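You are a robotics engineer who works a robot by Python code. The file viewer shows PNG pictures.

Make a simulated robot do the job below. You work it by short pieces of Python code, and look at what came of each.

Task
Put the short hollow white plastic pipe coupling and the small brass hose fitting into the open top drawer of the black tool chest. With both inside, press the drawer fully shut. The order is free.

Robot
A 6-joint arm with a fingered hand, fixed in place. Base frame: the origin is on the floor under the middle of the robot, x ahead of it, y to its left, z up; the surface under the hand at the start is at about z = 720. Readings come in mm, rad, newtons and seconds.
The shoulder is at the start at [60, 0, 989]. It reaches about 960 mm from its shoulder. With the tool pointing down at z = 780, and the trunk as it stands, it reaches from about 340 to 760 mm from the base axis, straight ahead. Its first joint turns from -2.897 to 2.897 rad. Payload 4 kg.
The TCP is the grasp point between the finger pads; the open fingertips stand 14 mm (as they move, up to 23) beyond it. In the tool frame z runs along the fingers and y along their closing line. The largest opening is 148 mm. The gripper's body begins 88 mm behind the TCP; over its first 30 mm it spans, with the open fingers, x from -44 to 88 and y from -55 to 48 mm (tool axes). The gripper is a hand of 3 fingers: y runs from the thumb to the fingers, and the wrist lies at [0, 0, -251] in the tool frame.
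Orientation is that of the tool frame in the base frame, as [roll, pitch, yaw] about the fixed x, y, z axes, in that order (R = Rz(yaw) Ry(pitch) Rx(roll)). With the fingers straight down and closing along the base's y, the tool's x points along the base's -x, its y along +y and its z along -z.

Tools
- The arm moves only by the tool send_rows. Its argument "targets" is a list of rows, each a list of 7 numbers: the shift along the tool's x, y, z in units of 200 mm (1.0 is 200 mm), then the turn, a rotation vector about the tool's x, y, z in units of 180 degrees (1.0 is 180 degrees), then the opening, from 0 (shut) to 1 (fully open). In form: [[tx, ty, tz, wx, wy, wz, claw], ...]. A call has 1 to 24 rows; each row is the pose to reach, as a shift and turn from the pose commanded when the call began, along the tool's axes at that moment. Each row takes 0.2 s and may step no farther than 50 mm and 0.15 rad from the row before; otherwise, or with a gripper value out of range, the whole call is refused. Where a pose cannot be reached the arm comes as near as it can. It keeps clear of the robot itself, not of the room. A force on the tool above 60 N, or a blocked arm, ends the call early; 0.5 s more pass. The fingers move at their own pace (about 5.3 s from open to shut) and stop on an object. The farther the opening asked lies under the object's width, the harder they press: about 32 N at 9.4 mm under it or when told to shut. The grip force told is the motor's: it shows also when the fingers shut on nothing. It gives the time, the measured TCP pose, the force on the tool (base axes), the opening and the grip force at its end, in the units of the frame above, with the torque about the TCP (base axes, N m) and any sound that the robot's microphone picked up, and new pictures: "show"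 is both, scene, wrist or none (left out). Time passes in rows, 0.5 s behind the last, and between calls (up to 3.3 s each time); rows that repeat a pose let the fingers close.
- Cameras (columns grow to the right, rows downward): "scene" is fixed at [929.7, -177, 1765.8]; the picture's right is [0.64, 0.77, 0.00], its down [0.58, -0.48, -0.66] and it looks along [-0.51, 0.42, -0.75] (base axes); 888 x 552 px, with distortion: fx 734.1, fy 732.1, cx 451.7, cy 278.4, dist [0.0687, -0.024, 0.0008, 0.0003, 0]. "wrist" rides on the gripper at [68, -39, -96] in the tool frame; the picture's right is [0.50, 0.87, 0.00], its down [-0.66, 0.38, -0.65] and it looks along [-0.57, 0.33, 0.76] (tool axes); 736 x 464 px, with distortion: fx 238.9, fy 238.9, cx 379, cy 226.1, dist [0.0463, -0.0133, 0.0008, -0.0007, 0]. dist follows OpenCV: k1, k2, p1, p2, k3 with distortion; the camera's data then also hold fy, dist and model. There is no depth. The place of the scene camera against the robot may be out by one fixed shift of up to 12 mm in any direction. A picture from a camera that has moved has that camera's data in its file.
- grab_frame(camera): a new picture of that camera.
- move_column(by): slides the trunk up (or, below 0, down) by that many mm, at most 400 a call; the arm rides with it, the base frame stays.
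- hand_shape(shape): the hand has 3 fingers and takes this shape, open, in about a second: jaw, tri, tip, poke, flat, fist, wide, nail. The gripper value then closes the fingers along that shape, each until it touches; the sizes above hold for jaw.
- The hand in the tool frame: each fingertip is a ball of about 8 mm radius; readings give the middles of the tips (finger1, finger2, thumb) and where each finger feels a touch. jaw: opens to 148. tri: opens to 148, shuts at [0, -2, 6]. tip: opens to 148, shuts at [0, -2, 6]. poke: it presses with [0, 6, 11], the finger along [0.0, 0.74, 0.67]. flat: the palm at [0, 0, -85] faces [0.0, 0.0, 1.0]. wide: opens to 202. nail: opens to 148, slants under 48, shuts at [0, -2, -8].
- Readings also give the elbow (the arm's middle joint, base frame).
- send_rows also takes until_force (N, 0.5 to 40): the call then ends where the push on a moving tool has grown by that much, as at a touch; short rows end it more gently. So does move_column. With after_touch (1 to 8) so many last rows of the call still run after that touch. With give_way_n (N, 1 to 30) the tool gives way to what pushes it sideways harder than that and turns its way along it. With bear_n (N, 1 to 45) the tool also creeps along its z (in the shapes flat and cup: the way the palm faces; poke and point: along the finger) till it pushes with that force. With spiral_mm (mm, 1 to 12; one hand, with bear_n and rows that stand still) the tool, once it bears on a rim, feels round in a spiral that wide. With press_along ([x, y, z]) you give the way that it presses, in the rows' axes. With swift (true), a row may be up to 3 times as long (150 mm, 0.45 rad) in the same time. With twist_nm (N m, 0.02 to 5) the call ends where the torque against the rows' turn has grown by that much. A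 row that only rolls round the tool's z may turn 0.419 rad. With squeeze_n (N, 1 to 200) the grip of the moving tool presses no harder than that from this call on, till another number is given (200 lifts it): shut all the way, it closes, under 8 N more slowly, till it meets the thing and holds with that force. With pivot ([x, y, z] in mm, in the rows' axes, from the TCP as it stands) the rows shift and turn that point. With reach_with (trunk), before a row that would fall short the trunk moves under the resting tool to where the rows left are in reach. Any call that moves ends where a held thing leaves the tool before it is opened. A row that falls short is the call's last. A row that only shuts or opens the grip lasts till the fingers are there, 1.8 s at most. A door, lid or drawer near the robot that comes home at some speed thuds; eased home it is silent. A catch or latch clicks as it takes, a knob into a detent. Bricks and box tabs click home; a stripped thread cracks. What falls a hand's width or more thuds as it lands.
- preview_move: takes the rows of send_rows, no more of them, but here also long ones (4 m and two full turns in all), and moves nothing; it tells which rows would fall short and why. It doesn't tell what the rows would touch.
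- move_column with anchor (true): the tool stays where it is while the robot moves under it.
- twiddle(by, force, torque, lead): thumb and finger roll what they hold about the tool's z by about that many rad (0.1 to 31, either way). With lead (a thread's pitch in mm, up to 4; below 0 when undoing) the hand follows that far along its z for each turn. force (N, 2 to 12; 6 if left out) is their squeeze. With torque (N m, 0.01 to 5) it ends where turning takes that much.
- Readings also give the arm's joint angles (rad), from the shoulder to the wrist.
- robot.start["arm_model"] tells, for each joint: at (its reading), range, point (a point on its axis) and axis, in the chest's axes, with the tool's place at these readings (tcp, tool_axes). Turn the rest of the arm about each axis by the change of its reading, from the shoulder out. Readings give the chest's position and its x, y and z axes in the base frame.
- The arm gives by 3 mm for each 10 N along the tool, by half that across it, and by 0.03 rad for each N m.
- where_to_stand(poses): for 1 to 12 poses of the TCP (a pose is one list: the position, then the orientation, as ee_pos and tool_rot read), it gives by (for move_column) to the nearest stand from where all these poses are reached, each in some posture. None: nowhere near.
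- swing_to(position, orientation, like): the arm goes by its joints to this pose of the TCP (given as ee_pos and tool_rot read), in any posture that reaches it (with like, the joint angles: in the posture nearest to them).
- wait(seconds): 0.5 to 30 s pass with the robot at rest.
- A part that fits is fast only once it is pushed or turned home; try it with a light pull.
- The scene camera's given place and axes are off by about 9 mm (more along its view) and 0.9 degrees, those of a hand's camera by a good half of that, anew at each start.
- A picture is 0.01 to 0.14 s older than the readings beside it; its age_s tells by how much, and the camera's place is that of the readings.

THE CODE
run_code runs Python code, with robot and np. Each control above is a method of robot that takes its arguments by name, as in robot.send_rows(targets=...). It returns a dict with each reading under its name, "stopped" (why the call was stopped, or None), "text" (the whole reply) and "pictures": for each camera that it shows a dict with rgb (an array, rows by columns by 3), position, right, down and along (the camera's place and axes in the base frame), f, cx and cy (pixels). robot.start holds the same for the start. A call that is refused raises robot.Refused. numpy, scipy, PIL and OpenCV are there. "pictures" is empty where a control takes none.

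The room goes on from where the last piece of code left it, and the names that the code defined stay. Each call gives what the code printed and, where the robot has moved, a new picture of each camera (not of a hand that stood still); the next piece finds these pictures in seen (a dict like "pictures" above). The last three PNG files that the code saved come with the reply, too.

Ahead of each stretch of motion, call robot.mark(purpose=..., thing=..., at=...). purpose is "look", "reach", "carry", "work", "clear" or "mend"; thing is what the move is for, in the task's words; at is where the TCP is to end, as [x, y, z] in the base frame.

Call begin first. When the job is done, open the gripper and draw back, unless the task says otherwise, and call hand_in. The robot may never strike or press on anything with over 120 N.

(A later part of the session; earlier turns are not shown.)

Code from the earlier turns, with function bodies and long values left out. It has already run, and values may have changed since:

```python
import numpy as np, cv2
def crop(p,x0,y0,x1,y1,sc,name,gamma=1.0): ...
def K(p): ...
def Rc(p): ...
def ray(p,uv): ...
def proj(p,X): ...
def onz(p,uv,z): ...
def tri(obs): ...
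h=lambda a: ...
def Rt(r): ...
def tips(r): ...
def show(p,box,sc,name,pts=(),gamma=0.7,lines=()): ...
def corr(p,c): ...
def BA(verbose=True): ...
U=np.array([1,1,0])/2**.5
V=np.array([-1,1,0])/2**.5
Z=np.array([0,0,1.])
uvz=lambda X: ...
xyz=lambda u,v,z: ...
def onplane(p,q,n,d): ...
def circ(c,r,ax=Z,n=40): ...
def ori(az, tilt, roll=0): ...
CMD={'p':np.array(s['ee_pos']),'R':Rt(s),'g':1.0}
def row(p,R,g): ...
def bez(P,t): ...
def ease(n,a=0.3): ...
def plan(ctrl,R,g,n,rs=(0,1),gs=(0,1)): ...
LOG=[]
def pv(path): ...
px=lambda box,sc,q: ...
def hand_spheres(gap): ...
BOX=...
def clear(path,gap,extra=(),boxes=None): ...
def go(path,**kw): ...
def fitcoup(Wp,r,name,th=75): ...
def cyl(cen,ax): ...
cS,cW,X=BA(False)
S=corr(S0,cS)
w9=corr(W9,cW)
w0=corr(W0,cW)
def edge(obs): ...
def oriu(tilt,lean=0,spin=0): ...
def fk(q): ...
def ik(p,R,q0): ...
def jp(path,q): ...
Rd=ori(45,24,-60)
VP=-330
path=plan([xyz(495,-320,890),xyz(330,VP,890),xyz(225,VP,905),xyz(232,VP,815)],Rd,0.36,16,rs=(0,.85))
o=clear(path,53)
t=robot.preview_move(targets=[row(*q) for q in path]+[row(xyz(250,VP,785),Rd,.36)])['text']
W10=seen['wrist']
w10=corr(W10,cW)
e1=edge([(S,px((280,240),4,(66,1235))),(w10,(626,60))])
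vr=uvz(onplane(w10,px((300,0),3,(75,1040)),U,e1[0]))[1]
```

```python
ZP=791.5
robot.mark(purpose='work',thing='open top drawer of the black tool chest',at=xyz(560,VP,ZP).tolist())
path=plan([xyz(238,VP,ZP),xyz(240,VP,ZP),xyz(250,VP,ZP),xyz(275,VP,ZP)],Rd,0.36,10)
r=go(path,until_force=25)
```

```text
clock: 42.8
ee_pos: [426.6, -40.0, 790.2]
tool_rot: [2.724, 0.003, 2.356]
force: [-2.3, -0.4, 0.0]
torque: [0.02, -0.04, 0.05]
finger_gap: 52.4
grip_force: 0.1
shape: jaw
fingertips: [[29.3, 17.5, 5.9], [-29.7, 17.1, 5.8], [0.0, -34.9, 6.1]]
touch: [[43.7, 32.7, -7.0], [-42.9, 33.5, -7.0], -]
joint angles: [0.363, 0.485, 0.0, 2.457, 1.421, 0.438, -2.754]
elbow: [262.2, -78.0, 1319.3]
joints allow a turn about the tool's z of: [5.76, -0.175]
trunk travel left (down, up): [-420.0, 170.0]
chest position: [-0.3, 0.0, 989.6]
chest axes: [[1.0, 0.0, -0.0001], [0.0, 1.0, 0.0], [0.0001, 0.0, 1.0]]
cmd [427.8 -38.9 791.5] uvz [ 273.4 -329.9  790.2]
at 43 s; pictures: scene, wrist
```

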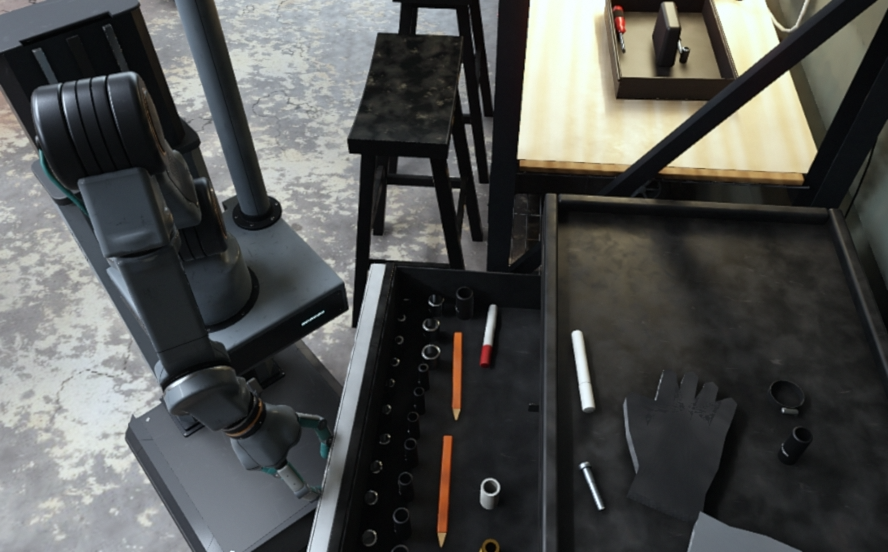

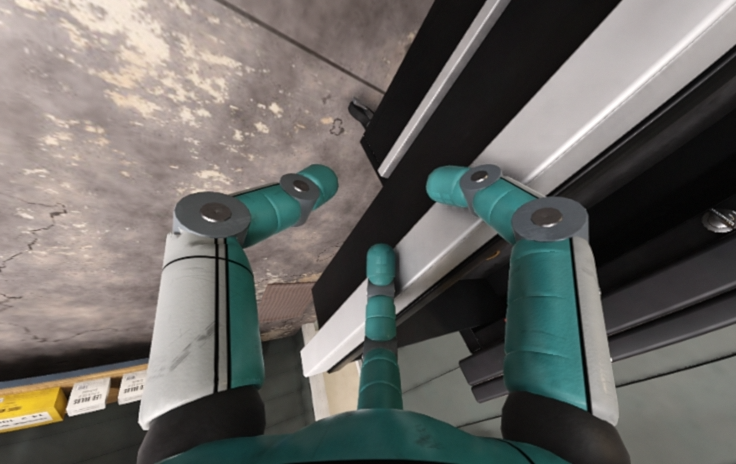

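```python
cp=np.array([0,33,-7.]);C0=uvz(CMD['p']+Rd@cp);print(C0)
Re=ori(45,32,-60)
pe=xyz(570,VP,C0[2]-2)-Re@cp;print(uvz(pe))
path=plan([pe],Re,0.36,24,rs=(.2,1))
t=robot.preview_move(targets=[row(*q) for q in path])['text'];print(t)
clear([(pe+20*U,Re,0)],53,boxes={'chest':((592,-640,845),(1070,155,916)),'key':BOX['key']})
if 'every row' in t: r=go(path)
```

```text
[ 302.3 -330.   811.3]
[ 545.7 -330.   785.9]
every row is in reach
fingertips at the last pose, as now bent (base frame): [[610.0, 185.0, 789.0], [652.0, 143.0, 789.0], [600.0, 133.0, 762.0]]
[11.5]
{'chest': (11.0, 0), 'key': (32.0, 0)}
clock: 48.3
ee_pos: [618.2, 151.9, 783.6]
tool_rot: [2.586, -0.003, 2.358]
force: [-1.2, -1.0, 0.0]
torque: [0.01, 0.03, -0.01]
finger_gap: 52.4
grip_force: 0.0
shape: jaw
fingertips: [[29.3, 17.5, 5.9], [-29.7, 17.1, 5.8], [0.0, -34.9, 6.1]]
touch: [[32.6, 25.3, 10.5], [-32.3, 24.7, 10.1], -]
joint angles: [-0.122, 0.73, 0.0, 1.927, 1.386, 0.389, -2.162]
elbow: [346.6, 35.3, 1253.9]
joints allow a turn about the tool's z of: [5.236, -0.873]
trunk travel left (down, up): [-420.0, 170.0]
chest position: [0.2, 0.5, 989.5]
chest axes: [[1.0, 0.0, -0.0006], [0.0, 1.0, -0.0005], [0.0006, 0.0005, 1.0]]
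cmd [619.2 152.5 785.9] uvz [ 544.5 -329.7  783.6]
at 48 s; pictures: scene, wrist
```

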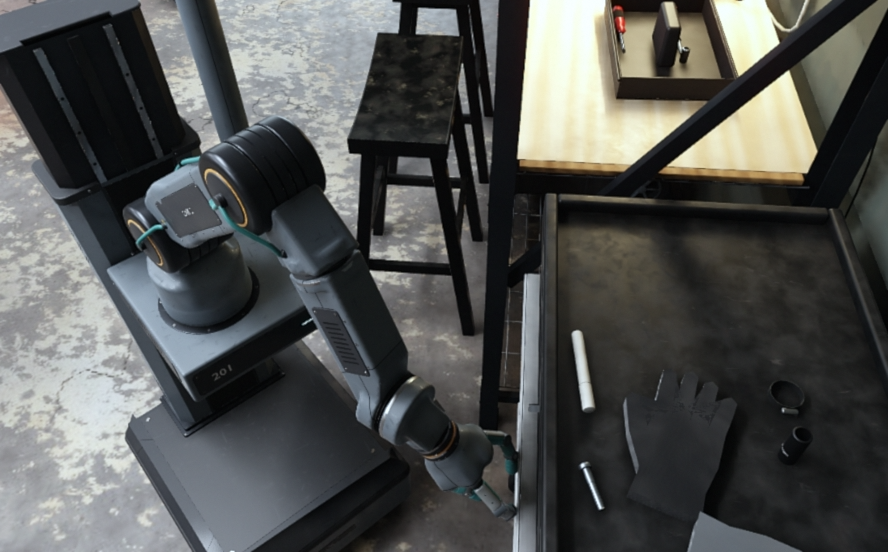

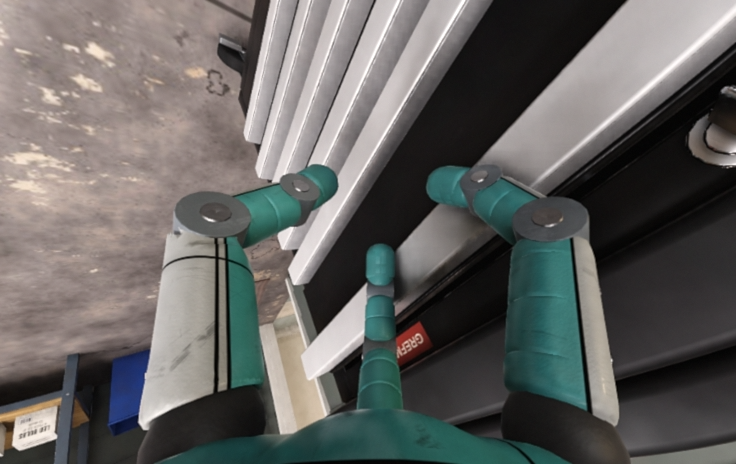

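```python
W11=seen['wrist'];S11=seen['scene']
p0=CMD['p'].copy()
robot.mark(purpose='work',thing='open top drawer of the black tool chest',at=(p0+20*U+4*Z).tolist())
path=[(p0+d*U+min(4,d*.5)*Z,Re,.36) for d in (2,5,8,11,13.5,16,18,20,21.5,23,24.5,26,27.5,29)]
r=go(path,until_force=22)
```

```text
clock: 51.7
ee_pos: [630.6, 160.5, 789.2]
tool_rot: [2.588, 0.003, 2.354]
force: [-14.5, -11.6, -1.0]
torque: [-0.03, -0.09, -0.01]
finger_gap: 51.0
grip_force: 0.1
shape: jaw
fingertips: [[30.6, 16.2, 5.8], [-28.9, 16.0, 6.9], [0.0, -34.9, 6.1]]
touch: [[34.0, 22.7, 10.3], [-33.8, 23.6, 10.5], -]
joint angles: [-0.145, 0.74, 0.0, 1.873, 1.271, 0.375, -2.014]
elbow: [349.3, 40.7, 1254.9]
joints allow a turn about the tool's z of: [5.061, -1.047]
trunk travel left (down, up): [-420.0, 170.0]
chest position: [-0.7, -0.2, 989.5]
chest axes: [[1.0, 0.0001, 0.0004], [-0.0001, 1.0, 0.0003], [-0.0004, -0.0003, 1.0]]
heard: click
stopped in row 14: the force on the tool changed by as much as was asked; the commanded pose now lies on the row's line, as far along as the tool got
cmd [628.9 162.2 789.9] uvz [ 559.4 -332.4  789.2]
at 52 s; pictures: scene, wrist
```

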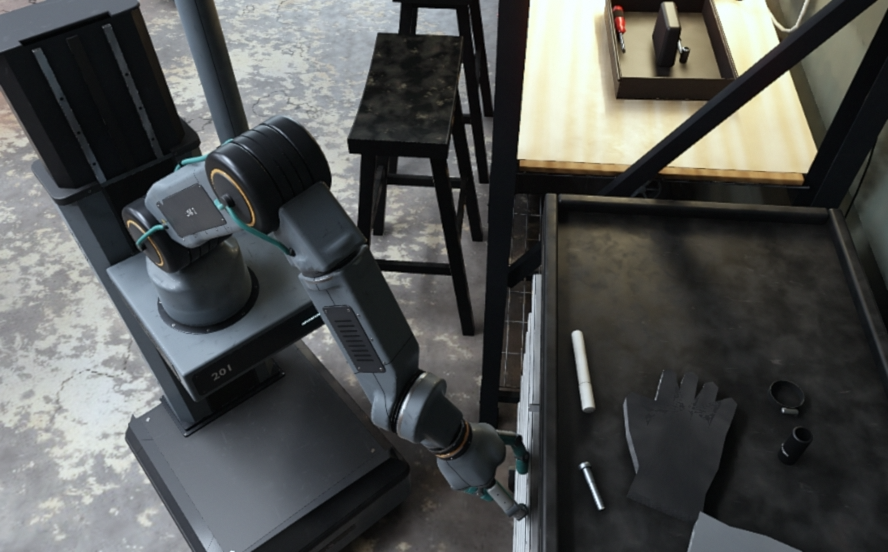

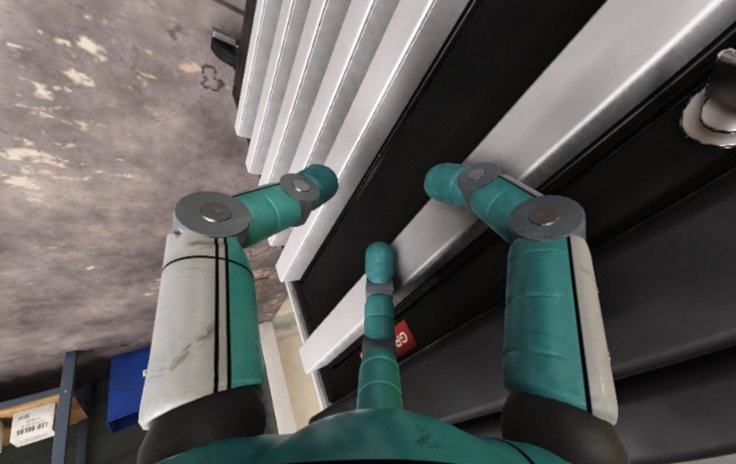

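```python
W12=seen['wrist'];S12=seen['scene'];w12=corr(W12,cW)
show(W12,(215,110,375,390),5,'a.png',gamma=.8)
show(S12,(490,260,570,440),7,'b.png',gamma=.8)
```

```text
at 52 s; pictures: a.png, b.png
```

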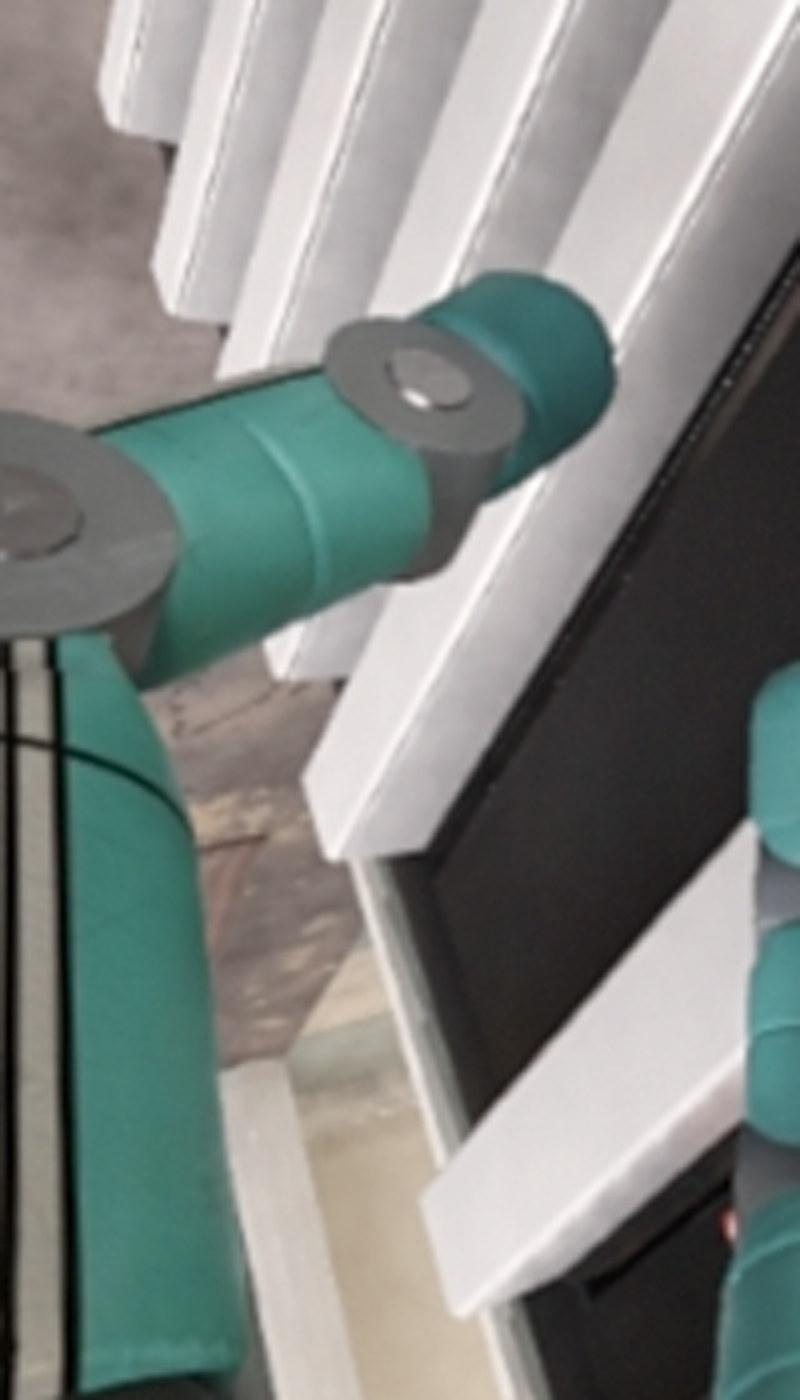

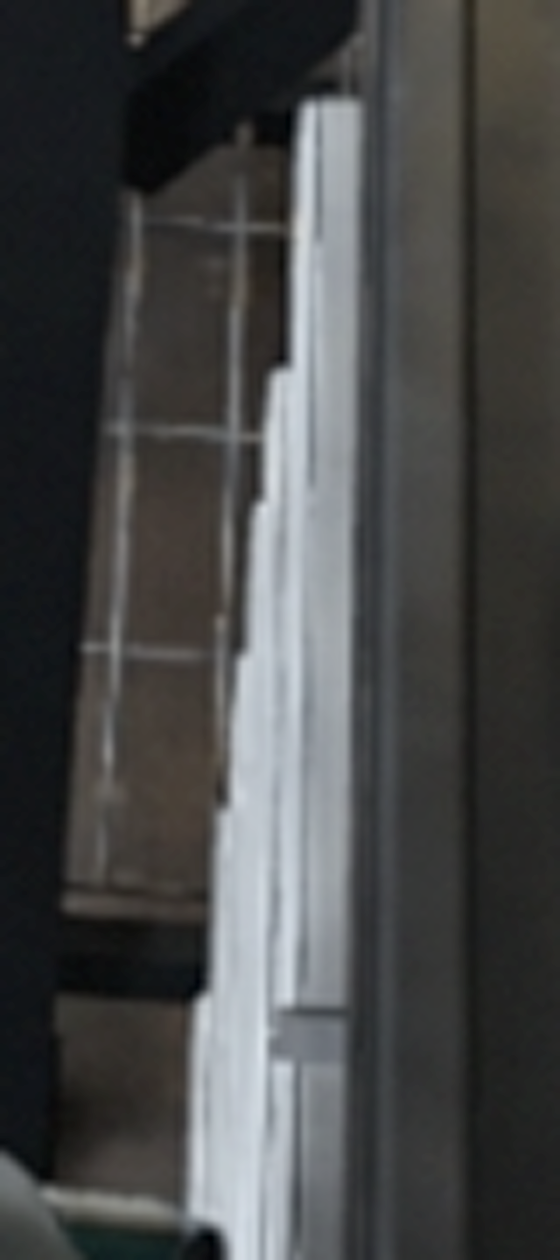

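```python
for q in [(96,90),(151,266),(263,645),(302,779),(420,1203)]:
    print(uvz(onplane(w12,px((215,110),5,q),V,-545.5)))
```

```text
[ 588.4 -545.5  364.6]
[ 588.5 -545.5  468.9]
[ 587.8 -545.5  634.5]
[ 587.7 -545.5  679.3]
[ 587.2 -545.5  789.3]
at 52 s; pictures: none, as the robot has not moved
```

```python
end=xyz(440,VP,880)
path=plan([xyz(490,VP,792),end],ori(45,22,-60),1.0,16,rs=(.2,1),gs=(.15,.9))
t=robot.preview_move(targets=[row(*q) for q in path])['text'];print(t)
if 'every row' in t:
    robot.mark(purpose='clear',thing='top drawer of the black tool chest',at=end.tolist())
    r=go(path)
```

```text
every row is in reach
fingertips at the last pose, as now bent (base frame): [[540.0, 115.0, 880.0], [581.0, 73.0, 880.0], [527.0, 60.0, 861.0]]
clock: 55.5
ee_pos: [548.4, 80.5, 879.6]
tool_rot: [2.758, 0.0, 2.354]
force: [-0.9, -0.3, -0.1]
torque: [-0.01, 0.02, -0.03]
finger_gap: 148.2
grip_force: 0.2
shape: jaw
fingertips: [[70.6, 40.7, 5.7], [-70.9, 40.9, 5.1], [0.0, -82.7, 5.7]]
joint angles: [-0.035, 0.428, 0.0, 2.032, 0.461, 0.543, -1.395]
elbow: [256.4, 7.2, 1330.0]
joints allow a turn about the tool's z of: [4.363, -1.571]
trunk travel left (down, up): [-420.0, 170.0]
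chest position: [-0.0, 0.5, 989.5]
chest axes: [[1.0, 0.0, -0.0004], [0.0, 1.0, -0.0005], [0.0004, 0.0005, 1.0]]
cmd [544.5  77.8 880. ] uvz [ 444.7 -330.9  879.6]
at 56 s; pictures: scene, wrist
```

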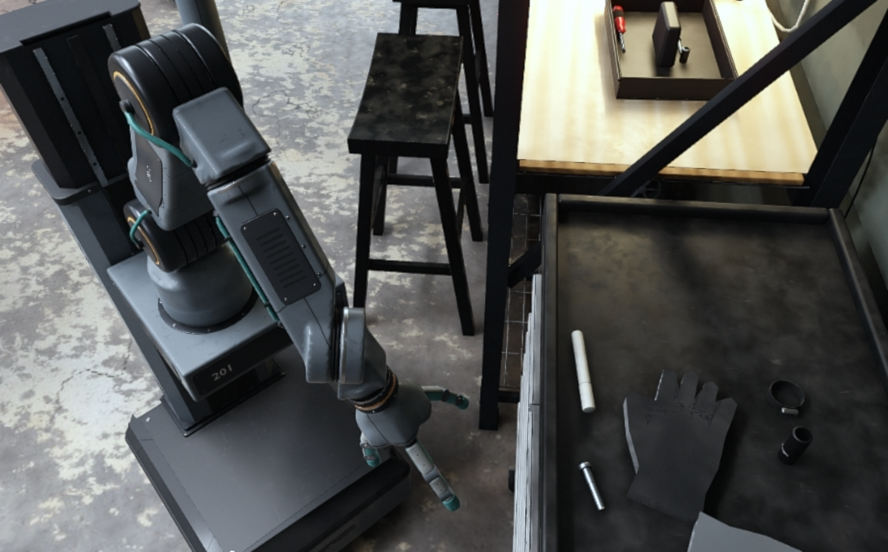

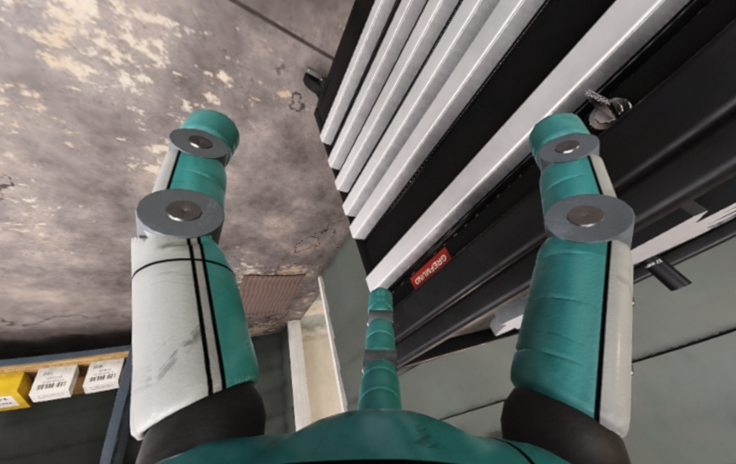

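```python
S13=seen['scene']
for P in (S12,S13): print(P['rgb'][280:305,527:545].mean(axis=(0,2)).round(0))
show(seen['wrist'],(300,110,480,320),5,'a.png')
print([l for q in LOG for l in q['text'].split('\n') if 'heard' in l])
```

```text
[ 27.  27.  26.  21.  63. 151. 195. 173. 137. 149. 149. 148. 148. 134.
  83.  50.  49.  43.]
[ 28.  28.  26.  21.  62. 150. 194. 169. 129. 141. 141. 139. 139. 126.
  78.  48.  47.  41.]
['heard: click']
at 56 s; pictures: a.png
```

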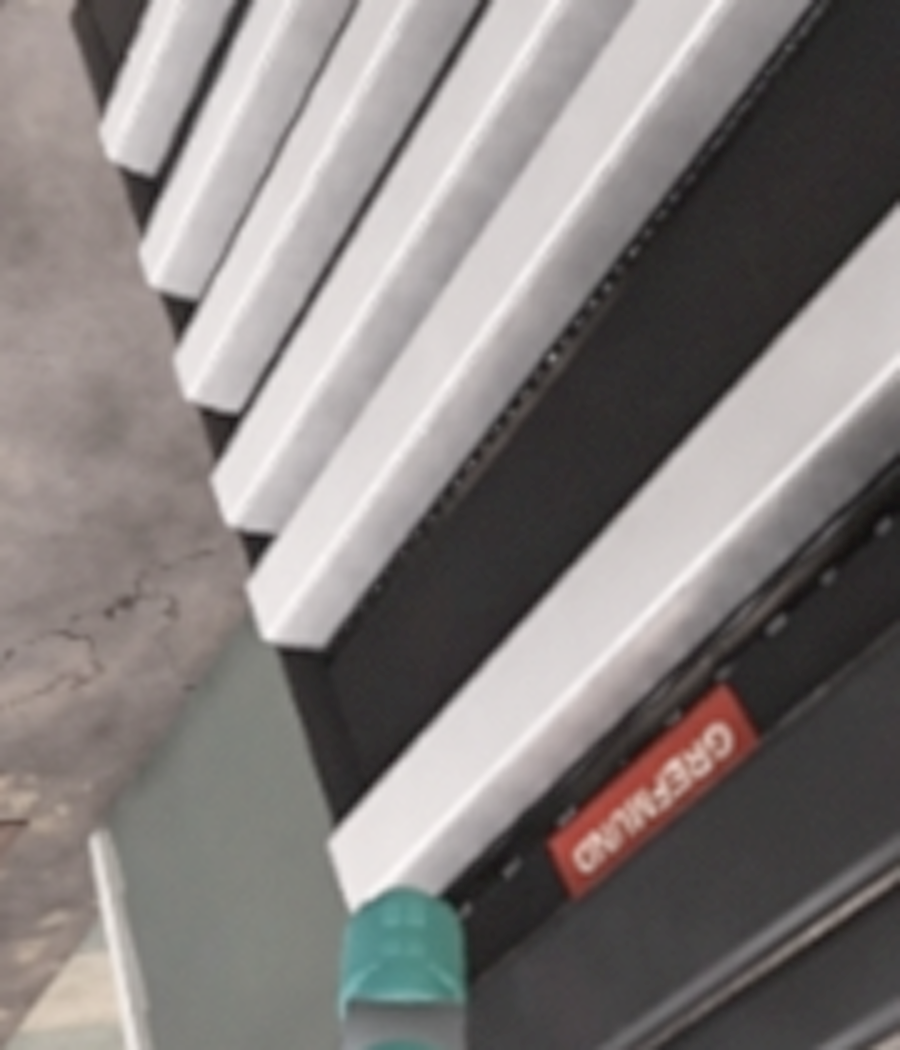

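Request:
hand_in()

```text
Handed in.
```

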